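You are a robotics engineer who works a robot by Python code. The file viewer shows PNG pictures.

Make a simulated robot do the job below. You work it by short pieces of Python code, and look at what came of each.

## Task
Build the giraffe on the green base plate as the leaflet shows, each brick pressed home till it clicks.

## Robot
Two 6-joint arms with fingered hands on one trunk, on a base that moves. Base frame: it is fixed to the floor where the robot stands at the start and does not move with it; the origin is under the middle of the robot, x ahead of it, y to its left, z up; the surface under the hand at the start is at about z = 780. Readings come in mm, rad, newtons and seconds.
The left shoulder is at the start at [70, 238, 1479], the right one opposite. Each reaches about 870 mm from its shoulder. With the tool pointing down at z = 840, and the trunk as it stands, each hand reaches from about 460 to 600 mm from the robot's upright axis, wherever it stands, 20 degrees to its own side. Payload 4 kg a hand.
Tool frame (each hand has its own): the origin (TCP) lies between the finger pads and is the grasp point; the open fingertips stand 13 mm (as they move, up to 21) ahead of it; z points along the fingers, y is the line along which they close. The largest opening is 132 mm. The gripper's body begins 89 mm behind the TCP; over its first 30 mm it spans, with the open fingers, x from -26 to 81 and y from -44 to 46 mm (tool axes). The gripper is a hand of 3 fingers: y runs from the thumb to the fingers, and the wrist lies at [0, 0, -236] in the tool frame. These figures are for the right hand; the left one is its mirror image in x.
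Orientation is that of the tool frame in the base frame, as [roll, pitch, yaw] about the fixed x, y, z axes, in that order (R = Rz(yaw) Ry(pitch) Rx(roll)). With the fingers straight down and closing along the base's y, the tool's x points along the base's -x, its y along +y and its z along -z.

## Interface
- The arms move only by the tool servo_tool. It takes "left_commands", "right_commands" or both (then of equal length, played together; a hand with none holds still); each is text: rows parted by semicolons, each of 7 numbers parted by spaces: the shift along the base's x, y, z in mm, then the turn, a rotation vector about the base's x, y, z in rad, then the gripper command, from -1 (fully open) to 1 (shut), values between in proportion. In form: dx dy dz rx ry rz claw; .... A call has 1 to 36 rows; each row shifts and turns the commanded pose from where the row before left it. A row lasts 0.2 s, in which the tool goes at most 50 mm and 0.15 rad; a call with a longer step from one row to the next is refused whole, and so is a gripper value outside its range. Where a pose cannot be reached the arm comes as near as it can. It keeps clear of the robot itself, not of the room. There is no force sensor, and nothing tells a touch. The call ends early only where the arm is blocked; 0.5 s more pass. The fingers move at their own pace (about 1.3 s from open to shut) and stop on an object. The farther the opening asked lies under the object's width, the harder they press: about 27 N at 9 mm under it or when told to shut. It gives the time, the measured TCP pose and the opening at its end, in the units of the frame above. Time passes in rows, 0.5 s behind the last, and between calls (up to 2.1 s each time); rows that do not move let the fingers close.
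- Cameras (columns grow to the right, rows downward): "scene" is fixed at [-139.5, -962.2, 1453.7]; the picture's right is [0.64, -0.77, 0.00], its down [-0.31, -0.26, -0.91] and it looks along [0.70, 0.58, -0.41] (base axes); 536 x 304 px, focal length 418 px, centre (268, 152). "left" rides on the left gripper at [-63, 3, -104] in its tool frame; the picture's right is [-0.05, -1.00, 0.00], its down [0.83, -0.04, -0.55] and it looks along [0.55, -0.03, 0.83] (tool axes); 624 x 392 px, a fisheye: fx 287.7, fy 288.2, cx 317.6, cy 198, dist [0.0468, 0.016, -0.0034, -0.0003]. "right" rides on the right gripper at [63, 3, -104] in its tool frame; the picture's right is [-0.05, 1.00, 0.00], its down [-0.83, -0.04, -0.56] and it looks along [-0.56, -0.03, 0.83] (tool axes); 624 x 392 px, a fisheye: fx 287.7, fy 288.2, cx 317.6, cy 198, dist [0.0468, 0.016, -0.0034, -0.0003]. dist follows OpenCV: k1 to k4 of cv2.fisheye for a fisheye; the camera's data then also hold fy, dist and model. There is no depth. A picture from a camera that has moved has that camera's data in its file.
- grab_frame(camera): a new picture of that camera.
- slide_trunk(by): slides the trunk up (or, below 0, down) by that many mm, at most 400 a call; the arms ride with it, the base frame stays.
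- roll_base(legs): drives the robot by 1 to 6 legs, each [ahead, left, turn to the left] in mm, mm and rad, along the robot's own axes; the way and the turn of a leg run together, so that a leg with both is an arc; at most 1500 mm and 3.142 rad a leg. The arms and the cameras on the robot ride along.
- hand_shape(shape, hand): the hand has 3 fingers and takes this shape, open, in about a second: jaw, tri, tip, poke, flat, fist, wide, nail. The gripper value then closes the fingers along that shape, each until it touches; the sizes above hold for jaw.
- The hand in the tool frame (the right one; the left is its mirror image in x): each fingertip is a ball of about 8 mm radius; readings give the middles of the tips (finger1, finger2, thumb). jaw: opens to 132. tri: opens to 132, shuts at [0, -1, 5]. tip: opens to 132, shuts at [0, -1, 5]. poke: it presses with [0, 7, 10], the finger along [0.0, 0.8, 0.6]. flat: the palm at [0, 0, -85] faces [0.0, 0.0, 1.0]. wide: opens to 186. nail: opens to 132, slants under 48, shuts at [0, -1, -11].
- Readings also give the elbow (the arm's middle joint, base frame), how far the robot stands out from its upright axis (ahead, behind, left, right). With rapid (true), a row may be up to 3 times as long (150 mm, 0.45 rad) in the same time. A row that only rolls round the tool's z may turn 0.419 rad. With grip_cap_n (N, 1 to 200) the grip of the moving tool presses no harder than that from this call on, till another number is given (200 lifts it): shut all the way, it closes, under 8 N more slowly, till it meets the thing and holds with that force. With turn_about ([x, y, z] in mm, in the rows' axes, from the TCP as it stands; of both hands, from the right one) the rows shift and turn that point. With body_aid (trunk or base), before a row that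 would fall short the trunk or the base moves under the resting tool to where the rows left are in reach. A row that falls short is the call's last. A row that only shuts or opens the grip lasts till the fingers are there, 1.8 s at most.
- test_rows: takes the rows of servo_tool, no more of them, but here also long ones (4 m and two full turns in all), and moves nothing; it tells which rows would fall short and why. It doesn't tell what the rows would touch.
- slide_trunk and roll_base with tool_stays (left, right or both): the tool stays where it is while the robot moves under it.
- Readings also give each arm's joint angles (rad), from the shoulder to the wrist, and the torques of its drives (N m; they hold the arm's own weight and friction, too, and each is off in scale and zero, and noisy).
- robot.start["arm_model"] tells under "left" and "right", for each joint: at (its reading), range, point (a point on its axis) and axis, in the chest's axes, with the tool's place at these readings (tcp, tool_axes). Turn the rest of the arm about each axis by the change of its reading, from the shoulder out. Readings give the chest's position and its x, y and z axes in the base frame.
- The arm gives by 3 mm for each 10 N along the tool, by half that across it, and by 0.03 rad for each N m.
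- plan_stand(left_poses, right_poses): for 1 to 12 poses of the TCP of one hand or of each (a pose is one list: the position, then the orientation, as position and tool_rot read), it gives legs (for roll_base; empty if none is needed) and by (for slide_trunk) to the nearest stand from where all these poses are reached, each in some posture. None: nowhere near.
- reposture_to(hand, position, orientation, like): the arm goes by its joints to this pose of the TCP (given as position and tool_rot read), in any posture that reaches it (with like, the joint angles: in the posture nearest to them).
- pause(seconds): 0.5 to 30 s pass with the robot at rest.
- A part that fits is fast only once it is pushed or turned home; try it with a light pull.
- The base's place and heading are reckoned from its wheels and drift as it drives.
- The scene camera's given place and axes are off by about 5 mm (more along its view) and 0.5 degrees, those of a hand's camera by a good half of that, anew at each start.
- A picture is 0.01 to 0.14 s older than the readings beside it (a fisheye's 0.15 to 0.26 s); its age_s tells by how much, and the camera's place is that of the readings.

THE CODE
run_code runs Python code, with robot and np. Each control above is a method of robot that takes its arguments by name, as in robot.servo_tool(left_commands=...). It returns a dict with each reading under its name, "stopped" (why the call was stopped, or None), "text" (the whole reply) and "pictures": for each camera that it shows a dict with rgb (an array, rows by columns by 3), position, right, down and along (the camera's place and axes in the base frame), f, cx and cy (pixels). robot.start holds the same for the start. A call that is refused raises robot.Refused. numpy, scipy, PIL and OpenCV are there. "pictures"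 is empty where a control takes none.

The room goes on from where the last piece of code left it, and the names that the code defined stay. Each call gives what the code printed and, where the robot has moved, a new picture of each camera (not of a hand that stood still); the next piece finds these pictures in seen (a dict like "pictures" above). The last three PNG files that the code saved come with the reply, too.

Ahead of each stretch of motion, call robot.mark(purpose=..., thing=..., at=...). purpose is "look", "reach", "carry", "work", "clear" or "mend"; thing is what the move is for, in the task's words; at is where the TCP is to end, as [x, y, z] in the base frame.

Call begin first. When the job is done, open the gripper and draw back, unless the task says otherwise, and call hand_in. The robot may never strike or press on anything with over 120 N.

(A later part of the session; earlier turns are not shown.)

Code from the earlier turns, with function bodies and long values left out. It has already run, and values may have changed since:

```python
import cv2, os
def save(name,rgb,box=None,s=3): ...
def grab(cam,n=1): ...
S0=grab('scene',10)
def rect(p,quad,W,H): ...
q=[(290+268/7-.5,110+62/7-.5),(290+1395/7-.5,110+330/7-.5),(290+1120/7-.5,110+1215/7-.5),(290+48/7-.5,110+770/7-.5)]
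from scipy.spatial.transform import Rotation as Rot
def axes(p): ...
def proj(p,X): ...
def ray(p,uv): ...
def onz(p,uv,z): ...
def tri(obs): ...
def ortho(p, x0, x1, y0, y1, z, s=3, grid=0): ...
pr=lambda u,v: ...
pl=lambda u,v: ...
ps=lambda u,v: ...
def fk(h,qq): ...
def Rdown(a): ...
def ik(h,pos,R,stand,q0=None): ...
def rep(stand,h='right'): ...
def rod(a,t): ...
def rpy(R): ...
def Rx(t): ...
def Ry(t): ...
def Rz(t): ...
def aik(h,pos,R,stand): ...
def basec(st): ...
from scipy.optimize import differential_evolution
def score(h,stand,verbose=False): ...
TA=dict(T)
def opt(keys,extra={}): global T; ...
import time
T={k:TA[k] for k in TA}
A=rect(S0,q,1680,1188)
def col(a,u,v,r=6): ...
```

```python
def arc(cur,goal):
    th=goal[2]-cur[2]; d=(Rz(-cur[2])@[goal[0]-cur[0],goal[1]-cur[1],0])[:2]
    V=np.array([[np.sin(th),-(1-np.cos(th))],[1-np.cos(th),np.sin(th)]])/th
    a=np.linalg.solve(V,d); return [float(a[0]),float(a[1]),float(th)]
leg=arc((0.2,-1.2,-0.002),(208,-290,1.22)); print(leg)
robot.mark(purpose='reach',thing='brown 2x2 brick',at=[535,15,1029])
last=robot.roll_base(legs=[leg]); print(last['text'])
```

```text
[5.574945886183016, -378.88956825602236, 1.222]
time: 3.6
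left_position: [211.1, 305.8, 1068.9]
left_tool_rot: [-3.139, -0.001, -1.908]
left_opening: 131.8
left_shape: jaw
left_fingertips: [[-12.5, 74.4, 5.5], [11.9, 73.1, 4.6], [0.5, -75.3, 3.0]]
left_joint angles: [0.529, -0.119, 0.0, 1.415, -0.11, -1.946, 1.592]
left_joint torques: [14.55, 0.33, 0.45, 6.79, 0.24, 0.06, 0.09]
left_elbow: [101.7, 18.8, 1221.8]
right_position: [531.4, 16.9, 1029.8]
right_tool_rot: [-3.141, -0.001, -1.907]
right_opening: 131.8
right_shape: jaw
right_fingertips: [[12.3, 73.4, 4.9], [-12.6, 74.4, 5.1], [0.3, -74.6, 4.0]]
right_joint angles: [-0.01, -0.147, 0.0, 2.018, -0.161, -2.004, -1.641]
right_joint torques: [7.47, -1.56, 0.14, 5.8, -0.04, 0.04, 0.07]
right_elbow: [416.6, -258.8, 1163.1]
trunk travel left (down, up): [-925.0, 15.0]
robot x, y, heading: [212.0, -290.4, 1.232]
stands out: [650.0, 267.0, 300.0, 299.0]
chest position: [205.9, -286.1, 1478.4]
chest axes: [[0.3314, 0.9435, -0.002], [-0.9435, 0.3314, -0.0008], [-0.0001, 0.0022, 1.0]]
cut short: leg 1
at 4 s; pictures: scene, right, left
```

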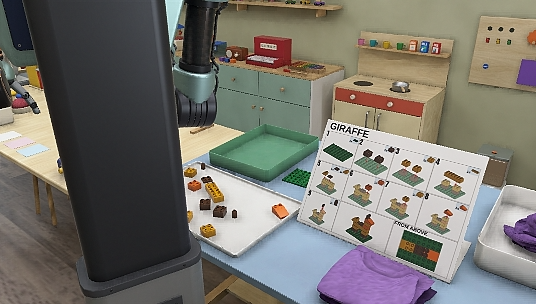

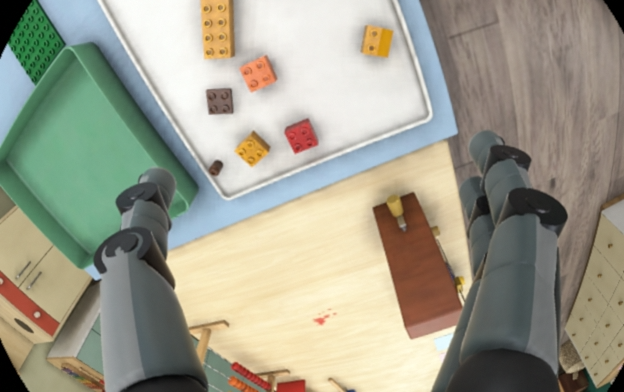

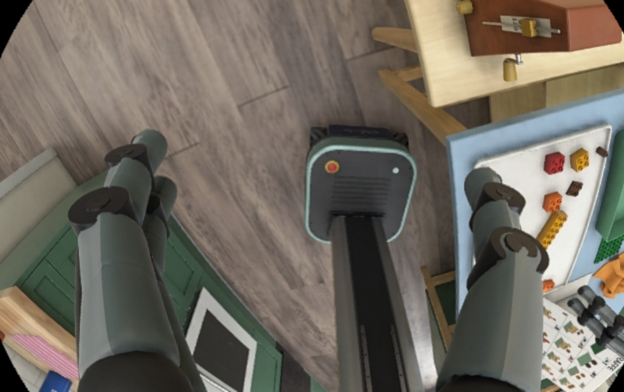

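```python
print({k:v for k,v in last.items() if k in ('stopped','cut short')})
S1=grab('scene',6); R1=grab('right',6); L1=grab('left',6)
d=np.abs(S1['rgb']/S1['rgb'][100:,300:].mean()-S0['rgb']/S0['rgb'][100:,300:].mean())*500
save('a.png',d.clip(0,255),None,2)
save('b.png',L1['rgb'],(280,0,624,392),4)
save('c.png',ortho(R1,400,1000,-400,200,802,2,50),None,1)
```

```text
{'stopped': None, 'cut short': 'leg 1'}
at 4 s; pictures: a.png, b.png, c.png
```

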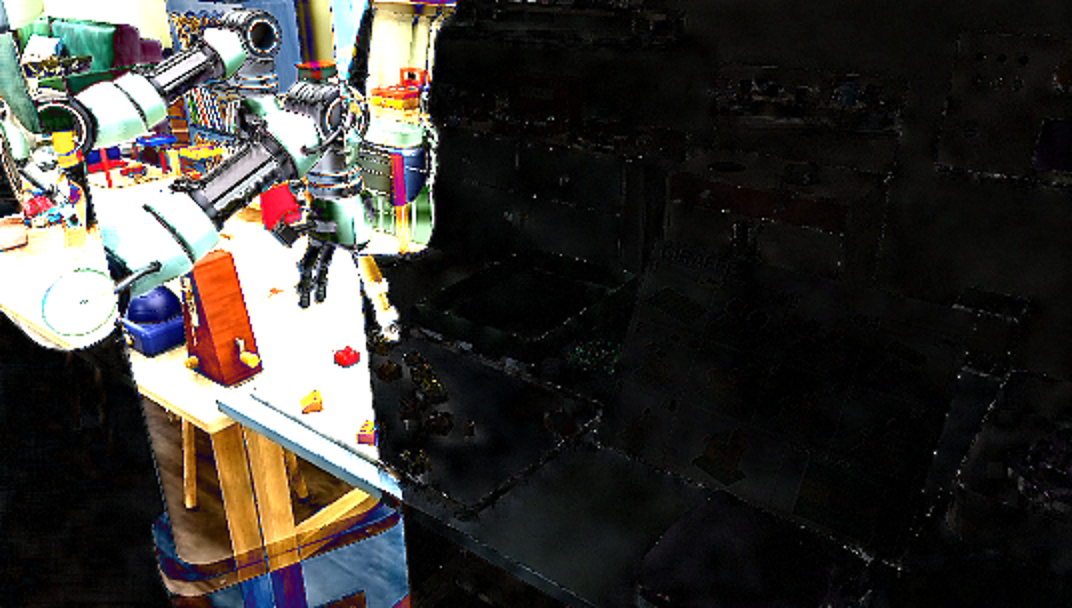

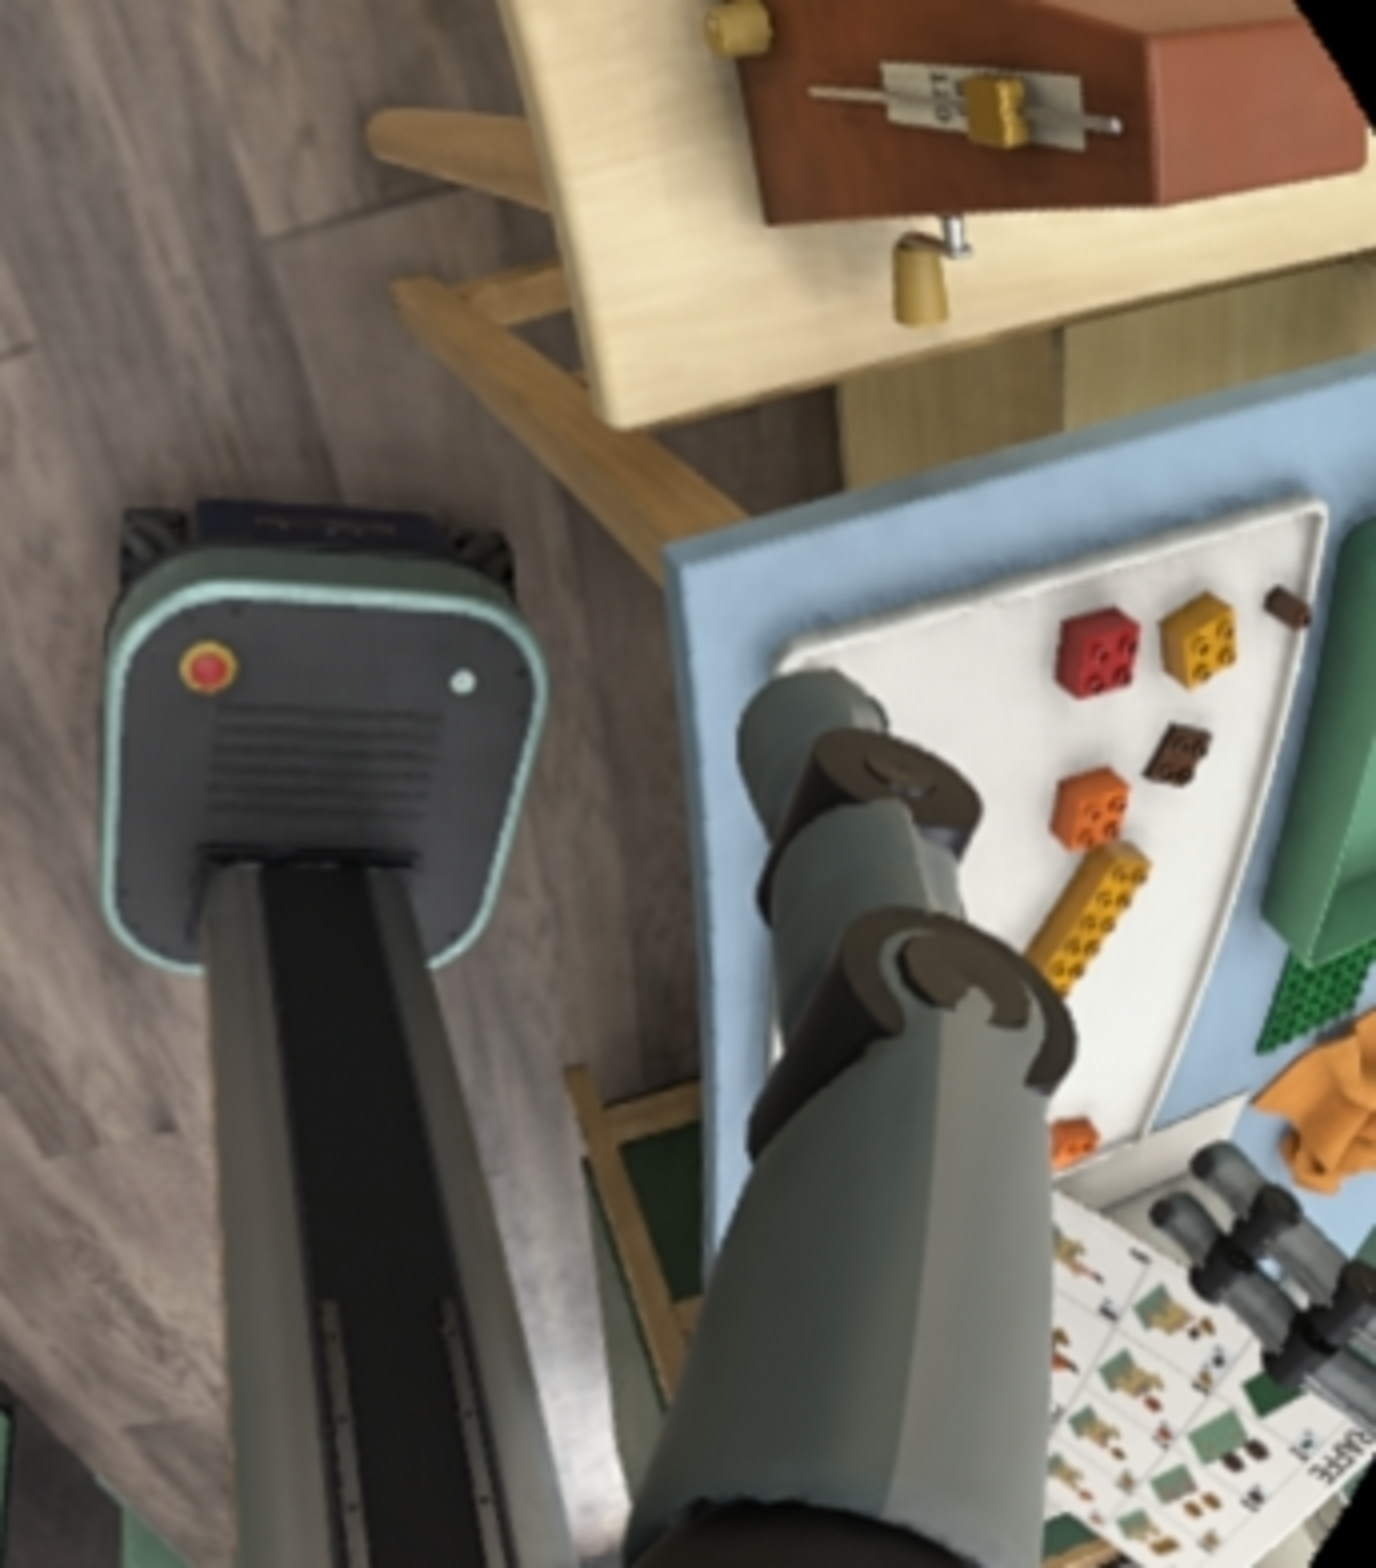

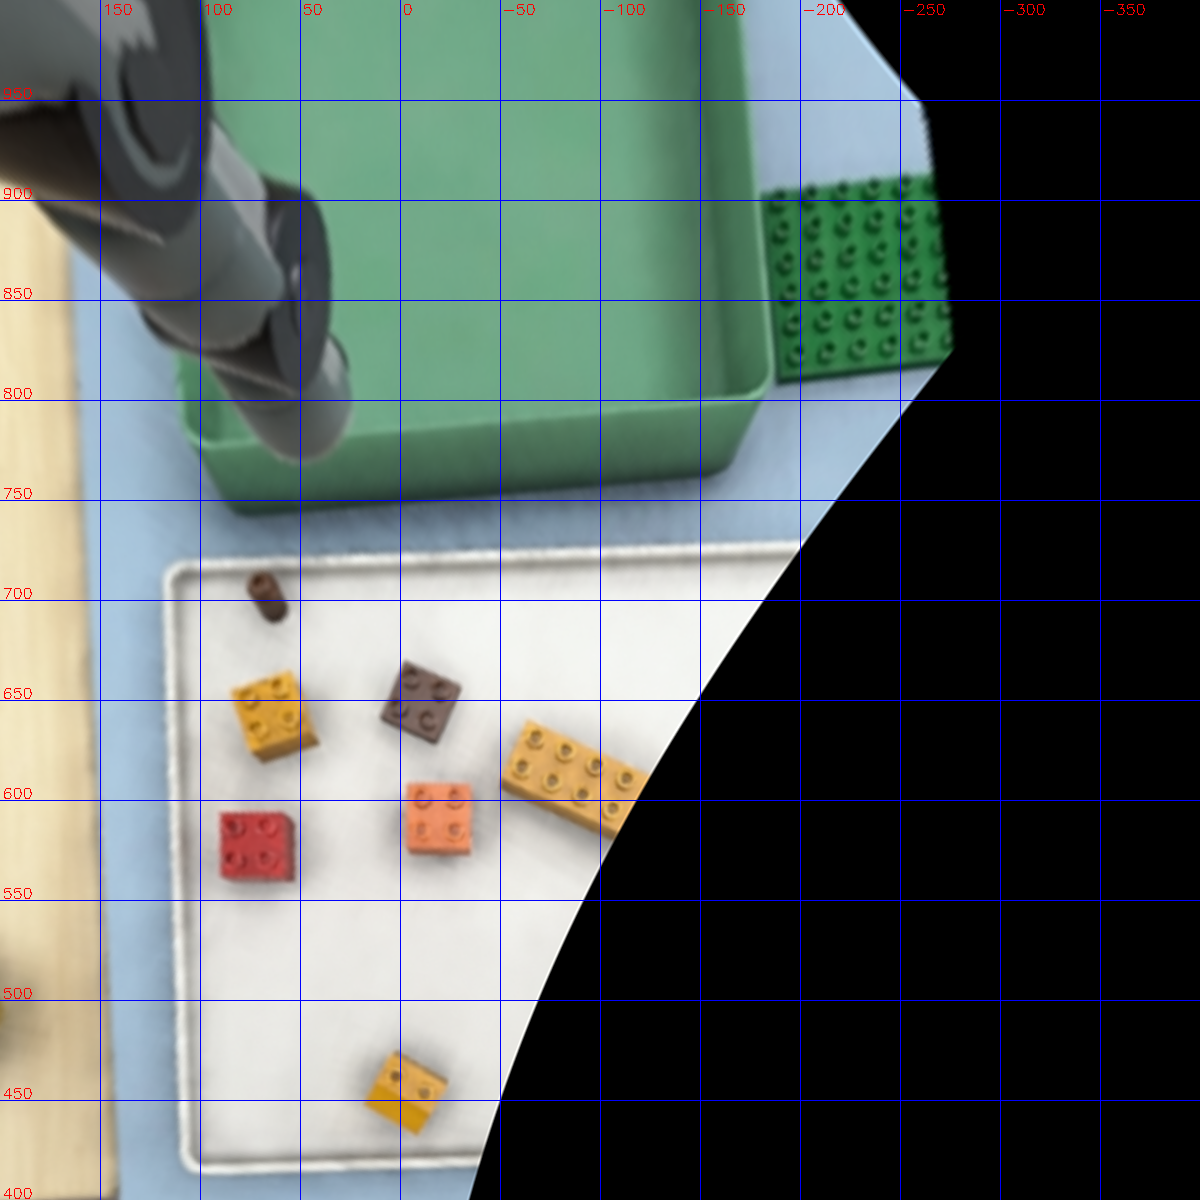

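```python
from scipy.interpolate import make_interp_spline, BSpline
LOG=[]
def pose(r=None):
    r=r or last
    return np.array(r['right_position'],float), Rot.from_euler('xyz',r['right_tool_rot']).as_matrix()
def claw(w): return float(np.clip(1-w/66,-1,1))
GR=[-1.0]
def path_pts(p0,via,rad=30):
    pts=[np.array(p0,float)]+[np.array(v,float) for v in via]; out=[pts[0]]
    for i in range(1,len(pts)-1):
        a,b,c=pts[i-1],pts[i],pts[i+1]; la,lc=np.linalg.norm(a-b),np.linalg.norm(c-b)
        ra=min(rad,la*(.7 if i==1 else .5)); rc=min(rad,lc*(.7 if i==len(pts)-2 else .5))
        A_=b+(a-b)/la*ra; C_=b+(c-b)/lc*rc
        for t in np.linspace(0,1,15): out.append((1-t)**2*A_+2*t*(1-t)*b+t*t*C_)
    out.append(pts[-1]); out=np.array(out)
    s=np.r_[0,np.cumsum(np.linalg.norm(np.diff(out,axis=0),axis=1))]
    return out,s
def mkrows(via,R1=None,g=None,v=40,w=.13,rad=40,rspan=(0,1),gspan=(0,.7),p0=None,R0_=None,nmin=2):
    pm,Rm=pose(); p0=pm if p0 is None else p0; R0_=Rm if R0_ is None else R0_
    pts,s=path_pts(p0,via,rad); L=s[-1]
    rv=np.zeros(3) if R1 is None else Rot.from_matrix(R1@R0_.T).as_rotvec()
    g0=GR[0]; g1=g0 if g is None else g
    for n in range(nmin,80):
        t=(np.arange(n)+.5)/n; sp=np.minimum(1,np.minimum(t,1-t)/.28+.05); u=np.r_[0,np.cumsum(sp)]/sp.sum()
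        ur=np.clip((u-rspan[0])/(rspan[1]-rspan[0]),0,1)
        if np.diff(u).max()*L<=v and np.diff(ur).max()*np.linalg.norm(rv)<=w: break
    P_=np.stack([np.interp(u*L,s,pts[:,i]) for i in range(3)],1)
    ug=np.clip((u-gspan[0])/(gspan[1]-gspan[0]),0,1)
    return [list(P_[i+1]-P_[i])+list(rv*(ur[i+1]-ur[i]))+[g0+(g1-g0)*ug[i+1]] for i in range(n)]
def txt(rows): return '; '.join(' '.join('%.4f'%x for x in r) for r in rows)
def az(R): return np.degrees(np.arctan2(R[1,0],R[0,0]))
def show(r):
    p,R=pose(r); print('t',r['time'],'pos',p,'az %.2f'%az(R),'z-axis',np.round(R[:,2]*1000)[:2],'open',r['right_opening'],'stop',r['stopped'],'chest z',r['chest position'][2])
    print('   q',r['right_joint angles'],'tq',r['right_joint torques'],'tips',r['right_fingertips'])
    ex={k:v for k,v in r.items() if k not in robot.start}
    if ex: print('   ',ex)
def run(rows,**kw):
    global last
    last=robot.servo_tool(right_commands=txt(rows),**kw); GR[0]=rows[-1][6]; LOG.append((rows,{k:v for k,v in last.items() if k!='pictures'})); show(last); return last
def test(rows):
    print(robot.test_rows(right_commands=txt(rows))['text'])
rows=mkrows([(538,-189,875)],Rdown(110),claw(52)); print(len(rows)); test(rows)
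robot.mark(purpose='reach',thing='brown 2x2 brick',at=[538,-189,875])
run(rows)
V1=grab('right',6); save('a.png',V1['rgb'],None,2.5)
```

```text
26
every row is in reach
right fingertips at the last pose, as now bent (base frame): [[603.0, -153.0, 871.0], [612.0, -176.0, 871.0], [468.0, -216.0, 872.0]]
t 9.9 pos [ 538.1 -190.5  875.5] az 109.89 z-axis [ 3. -4.] open 51.8 stop None chest z 1478.0
   q [-0.651, 0.199, 0.0, 2.009, 0.159, -1.353, 0.97] tq [-2.22, 2.51, 0.18, 6.21, 0.01, -0.06, 0.08] tips [[12.0, 34.1, 4.8], [-11.4, 34.8, 4.5], [0.6, -34.9, 5.2]]
    {"right joints allow a turn about the tool's z of": [1.92, -3.84]}
at 10 s; pictures: scene, right, a.png
```

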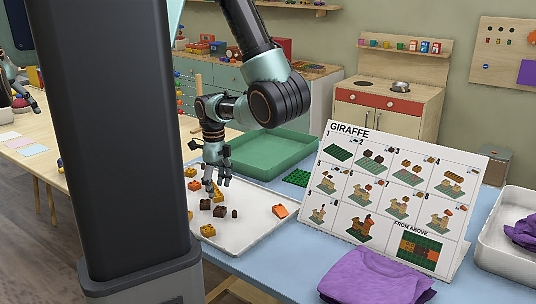

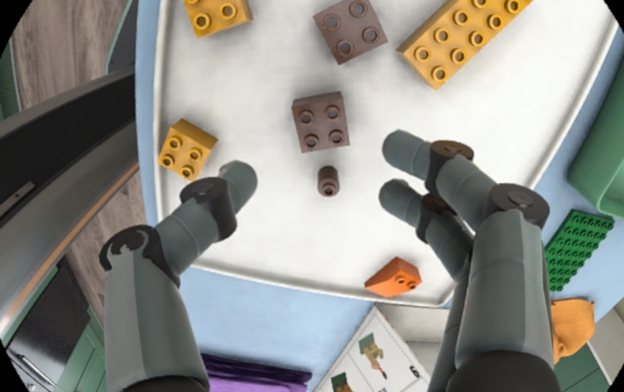

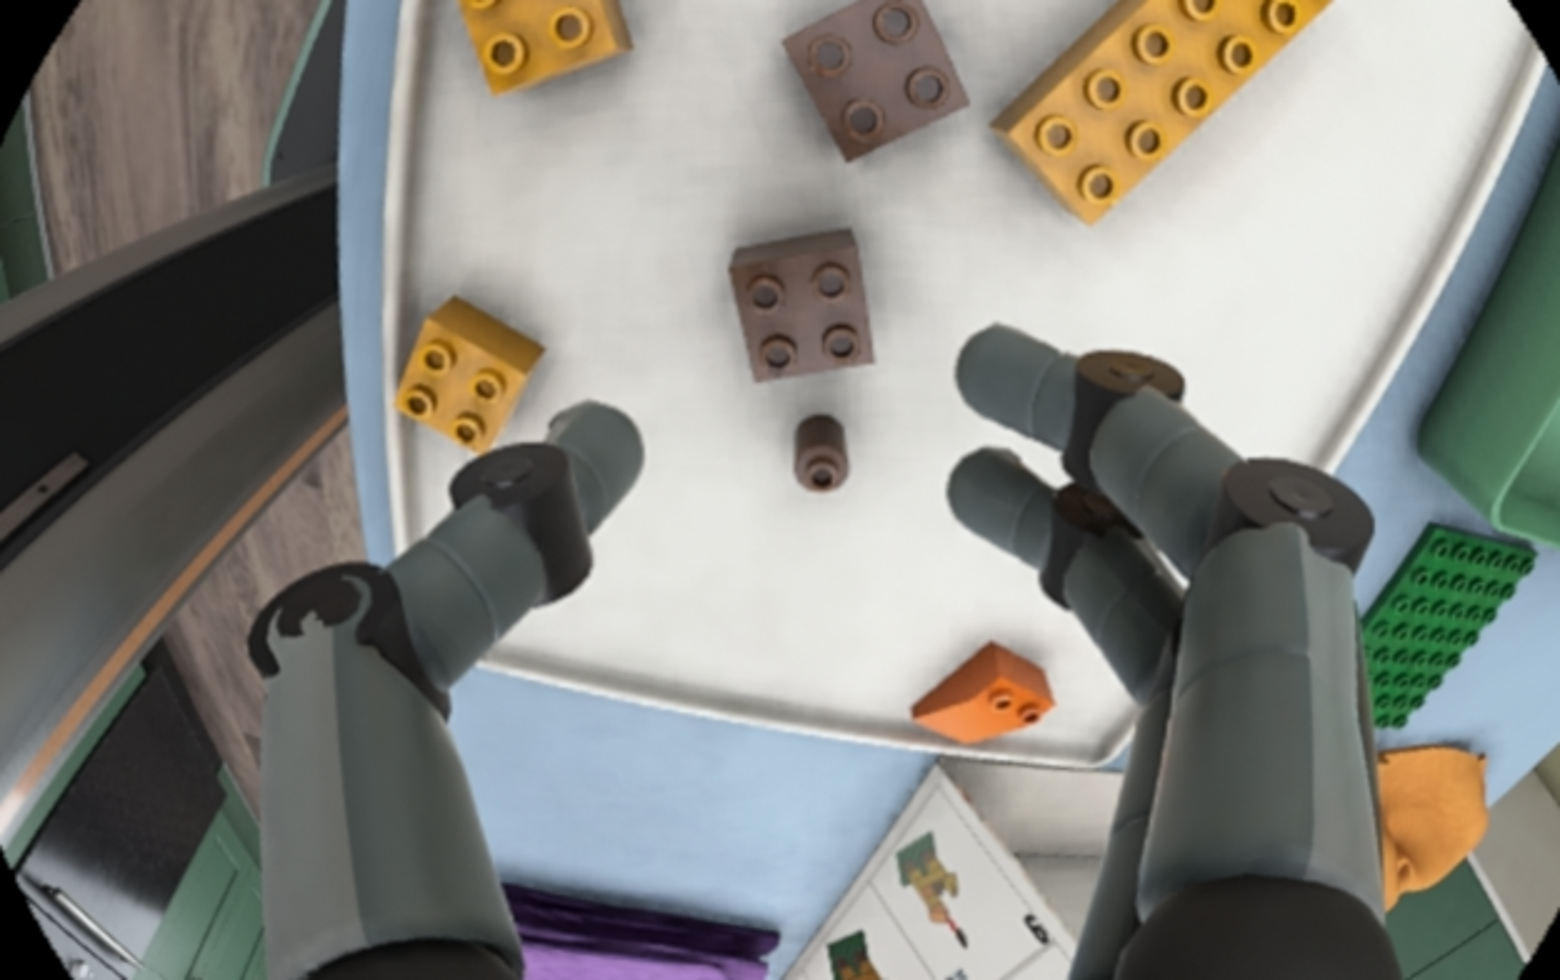

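```python
import shutil, importlib.util
print(shutil.which('gcc'),shutil.which('cc'),shutil.which('g++'),[m for m in ('numba','torch','jax','matplotlib','skimage') if importlib.util.find_spec(m)],os.cpu_count())
save('a.png',V1['rgb'],(280,0,480,210),7)
save('b.png',V1['rgb'],(520,190,624,310),10)
save('c.png',ortho(V1,420,700,-380,-60,806,4,20),None,1)
p,R=pose(); print((V1['position']-p)@R, axes(V1)@R)
```

```text
None None None [] 2
[  63.56    4.11 -104.51] [[-0.05  1.    0.  ]
 [-0.83 -0.04 -0.55]
 [-0.55 -0.03  0.83]]
at 10 s; pictures: a.png, b.png, c.png
```

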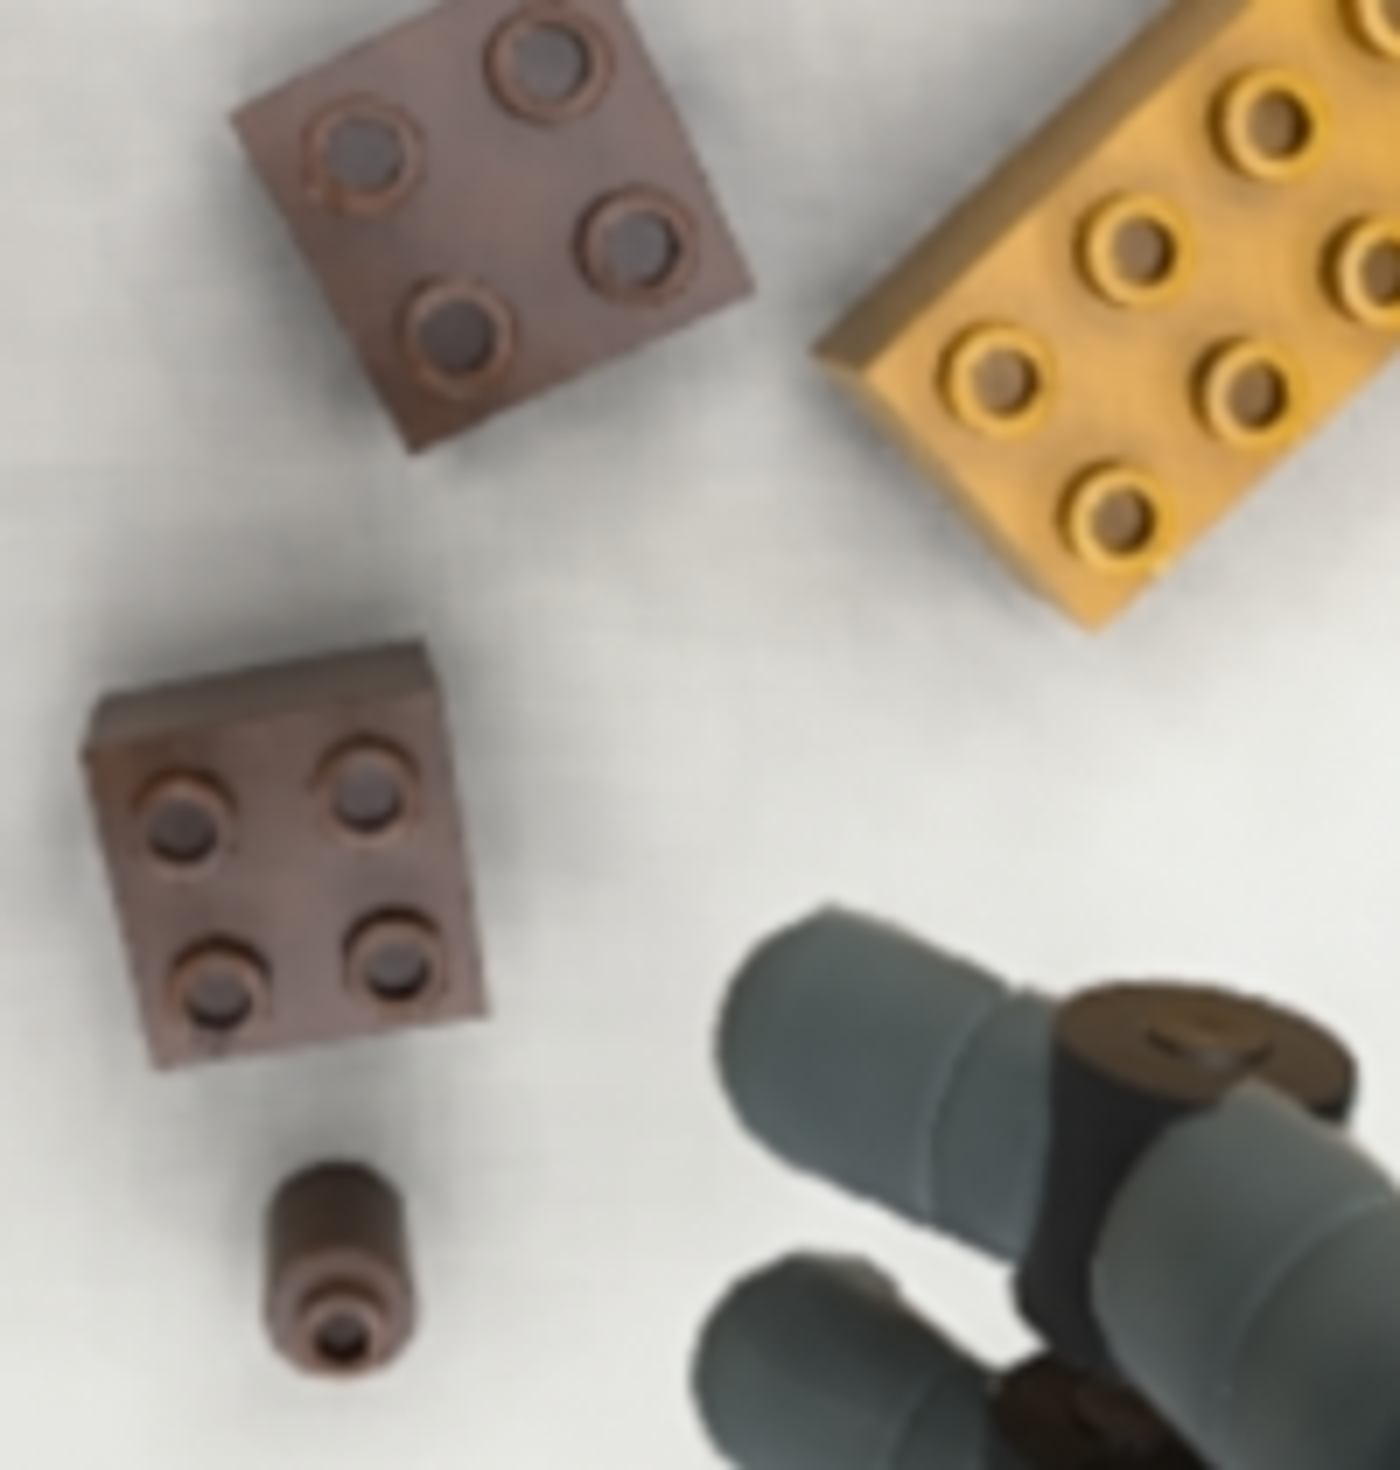

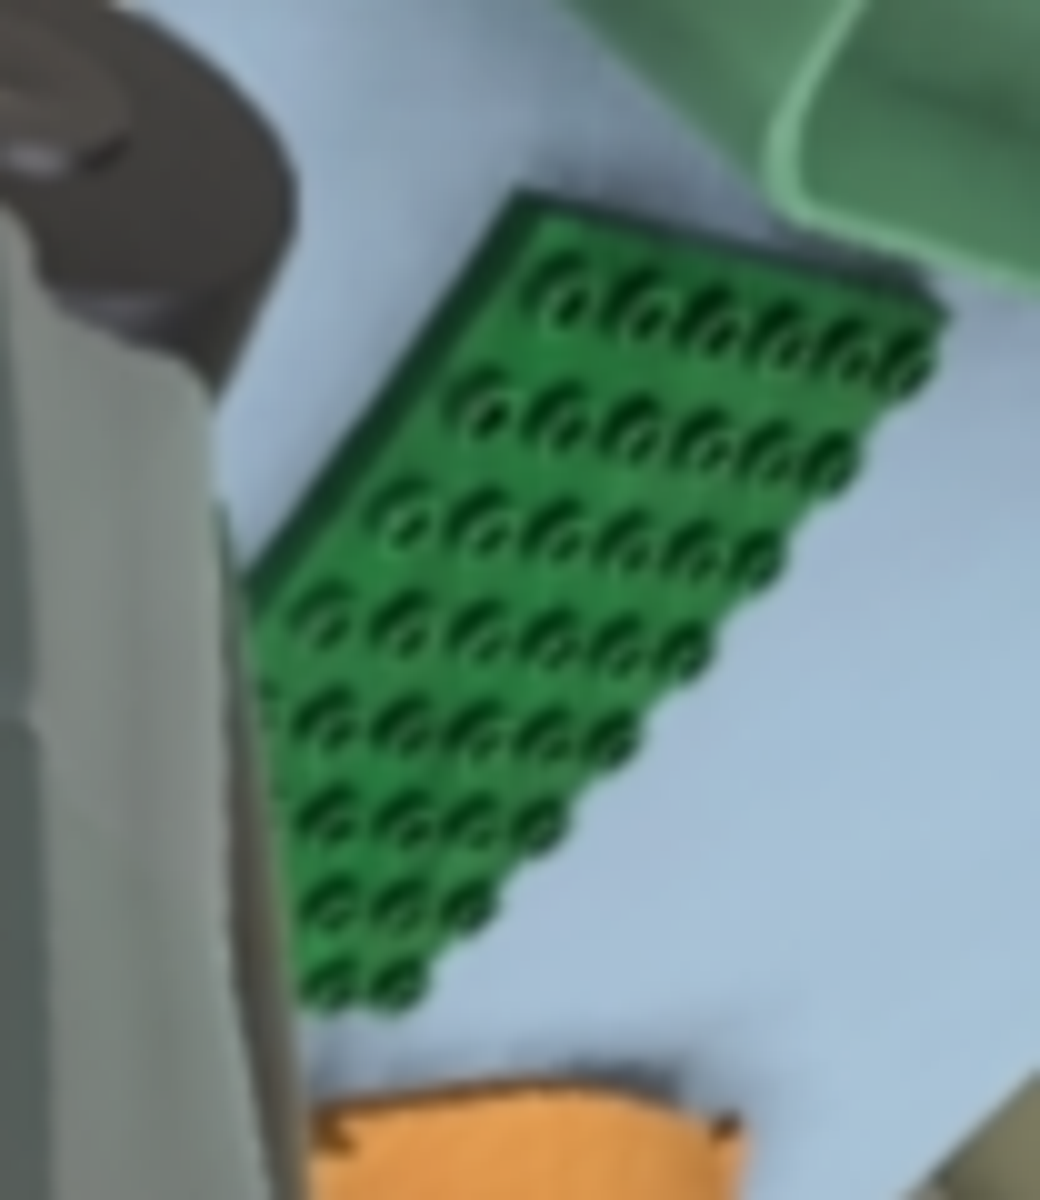

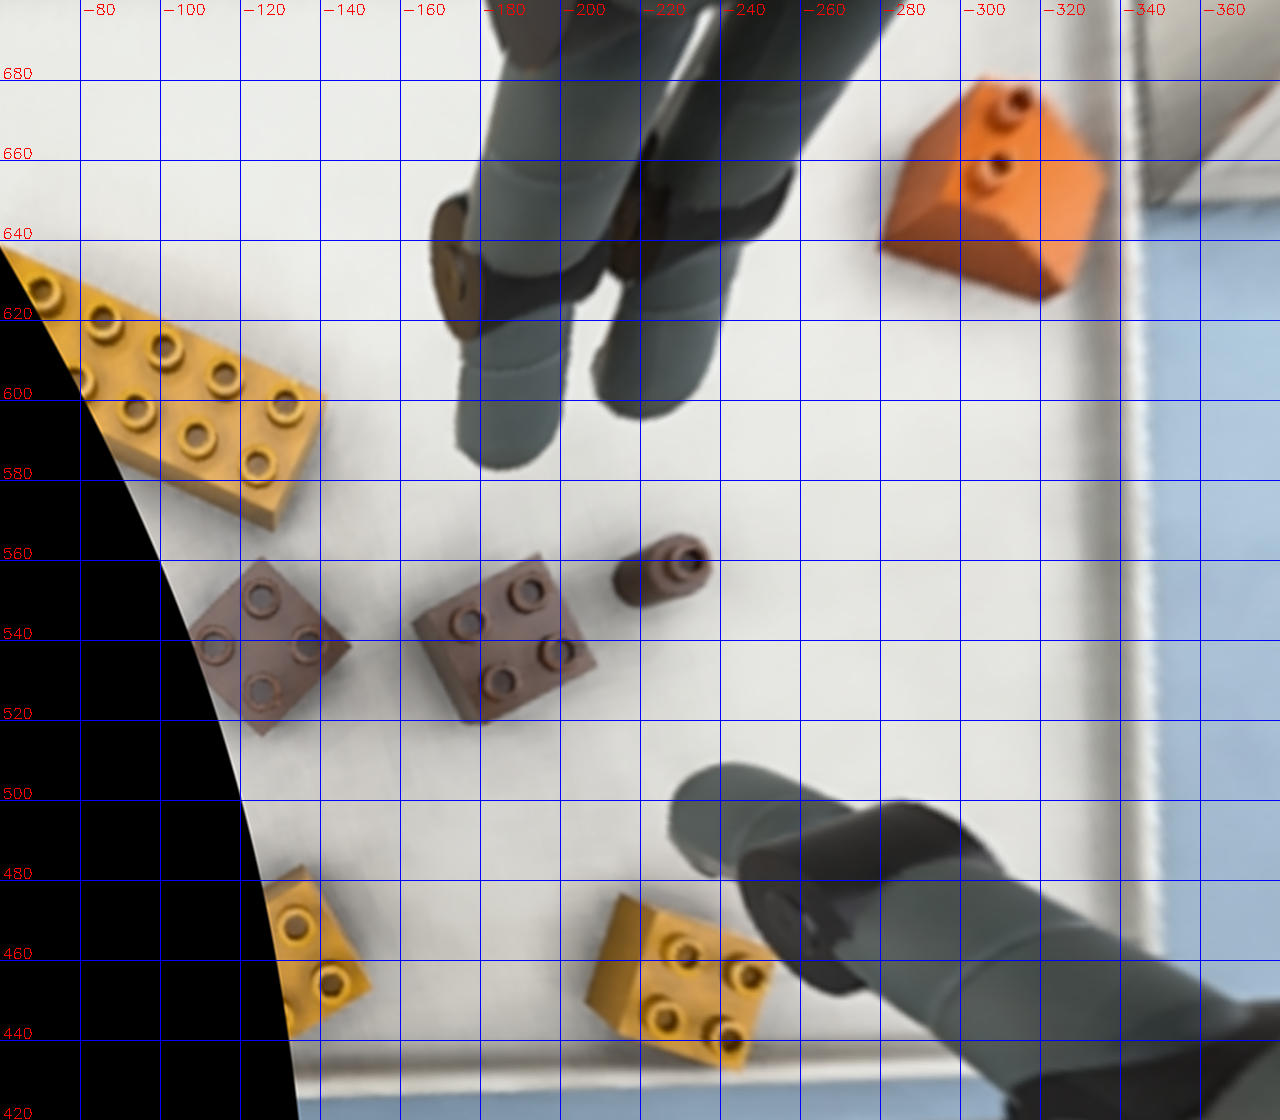

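```python
src=r'''
import numpy as np, cv2, copy
from scipy.spatial.transform import Rotation as Rot
D=dict(P=16.0,gap=0.1,H=19.2,ro=4.7,ri=3.1,sh=4.5,sig=0.9,hd=0.0)
NC=40
def mk(kind,t,yaw=0,**k):
    o=dict(kind=kind,nx=2,ny=2,h=D['H'],lip=None,t=np.array(t,float),R=Rot.from_euler('z',yaw,degrees=True).as_matrix())
    o.update({'b':{},'long':dict(nx=6),'flat':dict(h=6.4),'base':dict(nx=8,ny=6,h=3.0),'tail':dict(lip=3.5),'head':dict(nx=3,lip=3.5),'horn':dict(nx=1,ny=1,r=7.6)}[kind]); o.update(k); return o
def dims(o):
    g=o.get('gap',D['gap']); return o['nx']*D['P']/2-g,o['ny']*D['P']/2-g,o['h']
def planes(o):
    a,b,h=dims(o)
    pl=[((0,0,1),h),((1,0,0),a),((-1,0,0),a),((0,1,0),b),((0,-1,0),b),((0,0,-1),0)]
    if o['lip'] is not None:   # studs at -x, slope falls toward +x
        x0=-o['nx']*D['P']/2+D['P']+o.get('dx0',0); n=np.array([h-o['lip'],0,a-x0]); n/=np.linalg.norm(n); pl.append((n,n@[x0,0,h]))
    return pl
def cyl(ox,oy,dx,dy,r):
    A=dx*dx+dy*dy+1e-12; B=ox*dx+oy*dy; C=ox*ox+oy*oy-r*r; q=B*B-A*C
    s=np.sqrt(np.maximum(q,0)); return q>0,(-B-s)/A,(-B+s)/A
def abin(x,y): return ((np.arctan2(y,x)/(2*np.pi)*8+8.5).astype(np.int32))%8
def cast(o,c,dirs):
    O=((c-o['t'])@o['R']).astype(np.float32); d=dirs@o['R'].astype(np.float32)
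    dx,dy,dz=d[:,0].copy(),d[:,1].copy(),d[:,2].copy(); dz[np.abs(dz)<1e-6]=-1e-6
    n=len(d); h=o['h']; lab=np.zeros(n,np.int32)
    if o['kind']=='horn':
        ok,t0,t1=cyl(O[0],O[1],dx,dy,o['r']); tt=(h-O[2])/dz; tb=-O[2]/dz
        te=np.maximum(t0,tt); hit=ok&(te<np.minimum(t1,tb))
        lab=np.where(tt>t0,0,26+abin(O[0]+t0*dx,O[1]+t0*dy))
    else:
        te=np.full(n,-1e9,np.float32); tx=np.full(n,1e9,np.float32)
        for k,(nn,e) in enumerate(planes(o)):
            den=np.float32(nn[0])*dx+np.float32(nn[1])*dy+np.float32(nn[2])*dz; den[np.abs(den)<1e-7]=1e-7
            t=np.float32(e-np.dot(nn,O))/den; ent=den<0
            m=ent&(t>te); te=np.where(m,t,te); lab[m]=k; tx=np.where(ent,tx,np.minimum(tx,t))
        hit=(te<tx)&(te>0)
    T=np.where(hit,te,np.float32(1e9))
    P=D['P']; sh=o.get('sh',D['sh']); ro=o.get('ro',D['ro']); ri=o.get('ri',D['ri'])
    tm=np.float32(h+sh/2-O[2])/dz
    i=np.clip(np.floor((O[0]+tm*dx)/P+o['nx']/2),0,0 if o['lip'] is not None else o['nx']-1); j=np.clip(np.floor((O[1]+tm*dy)/P+o['ny']/2),0,o['ny']-1)
    ox=O[0]-(i+.5-o['nx']/2)*P; oy=O[1]-(j+.5-o['ny']/2)*P
    ok,t0,t1=cyl(ox,oy,dx,dy,ro); tt=np.float32(h+sh-O[2])/dz; tb=np.float32(h-O[2])/dz
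    te=np.maximum(t0,tt); s=np.nonzero(ok&(te<np.minimum(t1,tb))&(te>0))[0]
    ox,oy,dx,dy,t0,tt,tb,te=[v[s] for v in (ox,oy,dx,dy,t0,tt,tb,te)]
    l=np.where(tt>t0,7,10+abin(ox+t0*dx,oy+t0*dy))
    _,_,u1=cyl(ox,oy,dx,dy,ri); ins=((ox+tt*dx)**2+(oy+tt*dy)**2<ri*ri)
    tf=np.float32(h+D['hd']-O[2])/dz[s]
    l=np.where(ins,np.where(u1<tf,18+abin(ox+u1*dx,oy+u1*dy),8),l)
    T[s]=te; lab[s]=l
    return T,lab
def corners(o,m=0):
    a,b,h=dims(o); pts=[]
    for z in (-m,h+D['sh']+m):
        for s in np.linspace(-1,1,7):
            pts+=[(s*(a+m),b+m,z),(s*(a+m),-b-m,z),(a+m,s*(b+m),z),(-a-m,s*(b+m),z)]
    return np.array(pts)@o['R'].T+o['t']
class View:
    def __init__(s,p,objs,ray,proj,bad=None,ss=3,pad=10,gam=1.0,focus=None,band=4,hp=3.0):
        s.p=p; s.proj=proj; s.ss=ss; s.band=band; s.hp=hp; H,W=p['rgb'].shape[:2]
        s.focus=list(range(len(objs))) if focus is None else focus
        uv=np.vstack([proj(p,corners(objs[i])) for i in s.focus])
        s.x0,s.y0=np.maximum(np.floor(uv.min(0))-pad,0).astype(int); s.x1,s.y1=np.minimum(np.ceil(uv.max(0))+pad,[W,H]).astype(int)
        s.w,s.h=s.x1-s.x0,s.y1-s.y0
        X,Y=np.meshgrid(np.arange(s.w*ss),np.arange(s.h*ss))
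        rs=np.random.RandomState(0)
        u=s.x0+(X+rs.rand(*X.shape))/ss-.5; v=s.y0+(Y+rs.rand(*X.shape))/ss-.5
        s.dirs=ray(p,np.stack([u,v],-1)).astype(np.float32)
        s.pix=(Y//ss)*s.w+X//ss
        s.I=(255*(np.asarray(p['rgb'],np.float32)[s.y0:s.y1,s.x0:s.x1].clip(0,255)/255)**gam).astype(np.float32)
        ok=np.asarray(p['rgb']).sum(-1)>6
        ok=cv2.erode(ok.astype(np.uint8),np.ones((3,3)))>0 if False else np.ones((H,W),bool)
        ok[:2]=ok[-2:]=False; ok[:,:2]=ok[:,-2:]=False
        if bad is not None: ok&=~bad
        s.ok=ok[s.y0:s.y1,s.x0:s.x1]; s.cache={}
    def one(s,o):
        key=(tuple((k,v.tobytes() if isinstance(v,np.ndarray) else v) for k,v in sorted(o.items())),tuple(v for k,v in D.items() if k!='sig'))
        if key in s.cache: return s.cache[key]
        uv=s.proj(s.p,corners(o,1)); a=np.maximum(((uv.min(0)-[s.x0,s.y0]-1)*s.ss).astype(int),0); b=np.maximum(((uv.max(0)-[s.x0,s.y0]+2)*s.ss).astype(int),0)
        sl=(slice(a[1],b[1]),slice(a[0],b[0])); d=s.dirs[sl]
        if d.size==0: r=None
        else:
            T,l=cast(o,s.p['position'],d.reshape(-1,3)); r=(sl,T.reshape(d.shape[:2]),l.reshape(d.shape[:2]))
        if len(s.cache)>40: s.cache.pop(next(iter(s.cache)))
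        s.cache[key]=r; return r
    def labels(s,objs):
        Z=np.full(s.dirs.shape[:2],1e8,np.float32); L=np.zeros(Z.shape,np.int32)
        for k,o in enumerate(objs):
            r=s.one(o)
            if r is None: continue
            sl,T,l=r; m=T<Z[sl]; Z[sl][m]=T[m]; L[sl][m]=l[m]+1+k*NC
        return L
    def HP(s,A):
        A=cv2.GaussianBlur(A,(0,0),1e-3) if False else A
        Wm=s.W if A.ndim==2 else s.W[...,None]; G=s.GW if A.ndim==2 else s.GW[...,None]
        return (A-cv2.GaussianBlur(A*Wm,(0,0),s.hp)/G)[s.m]
    def setup(s,objs,wt=None,keep=False):
        L=s.labels(objs)
        if not keep:
            fm=np.isin((L-1)//NC,s.focus)&(L>0)
            sil=cv2.resize(fm.astype(np.float32),(s.w,s.h),interpolation=cv2.INTER_AREA)>.3
            k=2*s.band+1; s.m=(cv2.dilate(sil.astype(np.uint8),cv2.getStructuringElement(cv2.MORPH_ELLIPSE,(k,k)))>0)&s.ok
            s.W=s.m.astype(np.float32); s.GW=cv2.GaussianBlur(s.W,(0,0),s.hp)+1e-6; s.wt=np.ones(s.m.sum(),np.float32)
            s.Y=s.HP(s.I)
        n=len(objs)*NC+1; cnt=np.bincount(L.ravel(),minlength=n); ids=np.nonzero(cnt)[0]
        mp=np.zeros(n,int); mp[ids]=np.arange(len(ids))
        C=np.bincount((mp[L]*(s.w*s.h)+s.pix).ravel(),minlength=len(ids)*s.w*s.h).reshape(len(ids),s.h,s.w).astype(np.float32)/s.ss**2
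        B=[cv2.GaussianBlur(c,(0,0),D['sig']) for c in C]
        A=np.stack([s.HP(b) for b in B],1); Aw=A*s.wt[:,None]
        A0=np.stack([b[s.m] for b in B],1); pri=(A0.T@s.I[s.m]+1e-3*s.I[s.m].mean(0))/(A0.sum(0)[:,None]+1e-3)
        lam=0.05
        c=np.linalg.solve((Aw.T@A+lam*np.eye(len(ids))).astype(float),Aw.T@s.Y+lam*pri)
        s.pal=np.tile(s.I[s.m].mean(0),(n,1)).astype(np.float32); s.pal[ids]=c
        for k in range(len(objs)):
            own=[i for i in ids if i>0 and (i-1)//NC==k]
            if own:
                mean=np.average(s.pal[own],axis=0,weights=cnt[own])
                for i in range(1+k*NC,1+(k+1)*NC):
                    if cnt[i]==0: s.pal[i]=mean*.7
        r=s.Y-A@c; e=np.linalg.norm(r,axis=1); sc=max(3*np.median(e),6)
        s.wt=(1/(1+(e/sc)**2)).astype(np.float32); s.rms=float(np.sqrt((e**2).mean())); return r
    def img(s,objs):
        im=cv2.resize(s.pal[s.labels(objs)],(s.w,s.h),interpolation=cv2.INTER_AREA)
        return cv2.GaussianBlur(im,(0,0),D['sig'])
    def pred(s,objs): return s.HP(s.img(objs))
    def overlay(s,objs,z=6):
        L=s.labels(objs); Lc=L.copy(); k=(L-1)%NC
        for a,b in ((10,18),(18,26),(26,34)): Lc=np.where((L>0)&(k>=a)&(k<b),L-k+a,Lc)
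        raw=np.asarray(s.p['rgb'],np.float32)[s.y0:s.y1,s.x0:s.x1]
        big=cv2.resize(raw,(s.w*z,s.h*z),interpolation=cv2.INTER_CUBIC).clip(0,255)
        Lb=cv2.resize(Lc.astype(np.float32),(s.w*z,s.h*z),interpolation=cv2.INTER_NEAREST)
        e=(Lb!=np.roll(Lb,1,0))|(Lb!=np.roll(Lb,1,1)); o=big.copy(); o[e]=o[e]*.4+np.array([0,255,255])*.6
        o[cv2.resize(s.ok.astype(np.uint8),(s.w*z,s.h*z),interpolation=cv2.INTER_NEAREST)==0]*=np.array([1,.5,.5])
        r=np.zeros((s.h,s.w,3),np.float32); r[s.m]=s.Y-s.pred(objs)
        return np.hstack([o,cv2.resize((128+3*r).clip(0,255),(s.w*z,s.h*z),interpolation=cv2.INTER_NEAREST)])
def gn(views,build,x0,step,it=8,prior=None,verbose=False):
    # build(x) -> list of objects (or one list per view)
    x=np.array(x0,float); step=np.array(step,float); n=len(x)
    def B(x):
        o=build(x); return o if isinstance(o[0],list) else [o]*len(views)
    for k in range(it):
        H=np.zeros((n,n)); g=np.zeros(n); ob=B(x); rs=[]
        for v,o in zip(views,ob):
            v.setup(o); rs.append(v.setup(o,keep=True))
        Js=[[] for v in views]
        for i in range(n):
            e=np.zeros(n); e[i]=step[i]
            a=[v.pred(o) for v,o in zip(views,B(x+e))]; b=[v.pred(o) for v,o in zip(views,B(x-e))]
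            for j in range(len(views)): Js[j].append(((a[j]-b[j])/2).ravel())
        for v,J,r in zip(views,Js,rs):
            J=np.stack(J,1).astype(float); w=np.repeat(v.wt,3); H+=J.T@(J*w[:,None]); g+=J.T@(w*r.ravel())
        S=60**2   # effective variance
        H/=S; g/=S
        if prior is not None:
            mu,sd=prior; pw=(step/np.array(sd))**2; H+=np.diag(pw); g+=pw*(np.array(mu)-x)/step
        dx=np.linalg.solve(H+1e-6*np.eye(n),g); dx=dx*1.3/max(1,np.abs(dx).max()/5); x+=dx*step
        if verbose: print(k,x,[round(v.rms,2) for v in views])
        if np.abs(dx).max()<.06: break
    for v,o in zip(views,B(x)): v.setup(o); v.setup(o,keep=True)
    return x,np.sqrt(np.diag(np.linalg.inv(H+1e-6*np.eye(n))))*step
def moved(o,d,piv=None):
    o=dict(o); d=np.r_[d,np.zeros(6-len(d))]; Rd=Rot.from_rotvec(np.radians([d[4],d[5],d[3]])).as_matrix()
    piv=o['t'] if piv is None else piv
    o['t']=piv+Rd@(o['t']-piv)+d[:3]; o['R']=Rd@o['R']; return o
'''
open('fit.py','w').write(src); exec(src)
def yaw(o): return np.degrees(np.arctan2(o['R'][1,0],o['R'][0,0]))
def init(kind,xy_top,yw,p,zt=806,ztrue=None,**k):
    # xy_top: centre of the top face as seen in an ortho picture at height zt
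    o=mk(kind,[0,0,0],yw,**k); X=onz(p,proj(p,[*xy_top,zt]),(ztrue or ZT)+o['h']); o['t']=X-[0,0,o['h']]; return o
ZT=783
o=init('b',(540.5,-187.5),27,V1)
t0=time.time()
for gam in (1,2.2):
    v=View(V1,[o],ray,proj,gam=gam)
    x,sd=gn([v],lambda x:[moved(o,x)],np.zeros(4),[.2,.2,.5,.6],it=12); o1=moved(o,x); print(o1['t'],yaw(o1),sd,v.rms,time.time()-t0)
    save('a%d.png'%gam,v.overlay([o1],8),None,1)
```

```text
[ 540.05 -186.77  789.72] 27.336170028300135 [0.09 0.18 0.5  0.28] 8.688609044393809 0.5583806037902832
[ 539.94 -186.48  790.56] 27.300538045926153 [0.11 0.22 0.62 0.4 ] 7.913051038732489 1.3174097537994385
at 10 s; pictures: a1.png, a2.png
```

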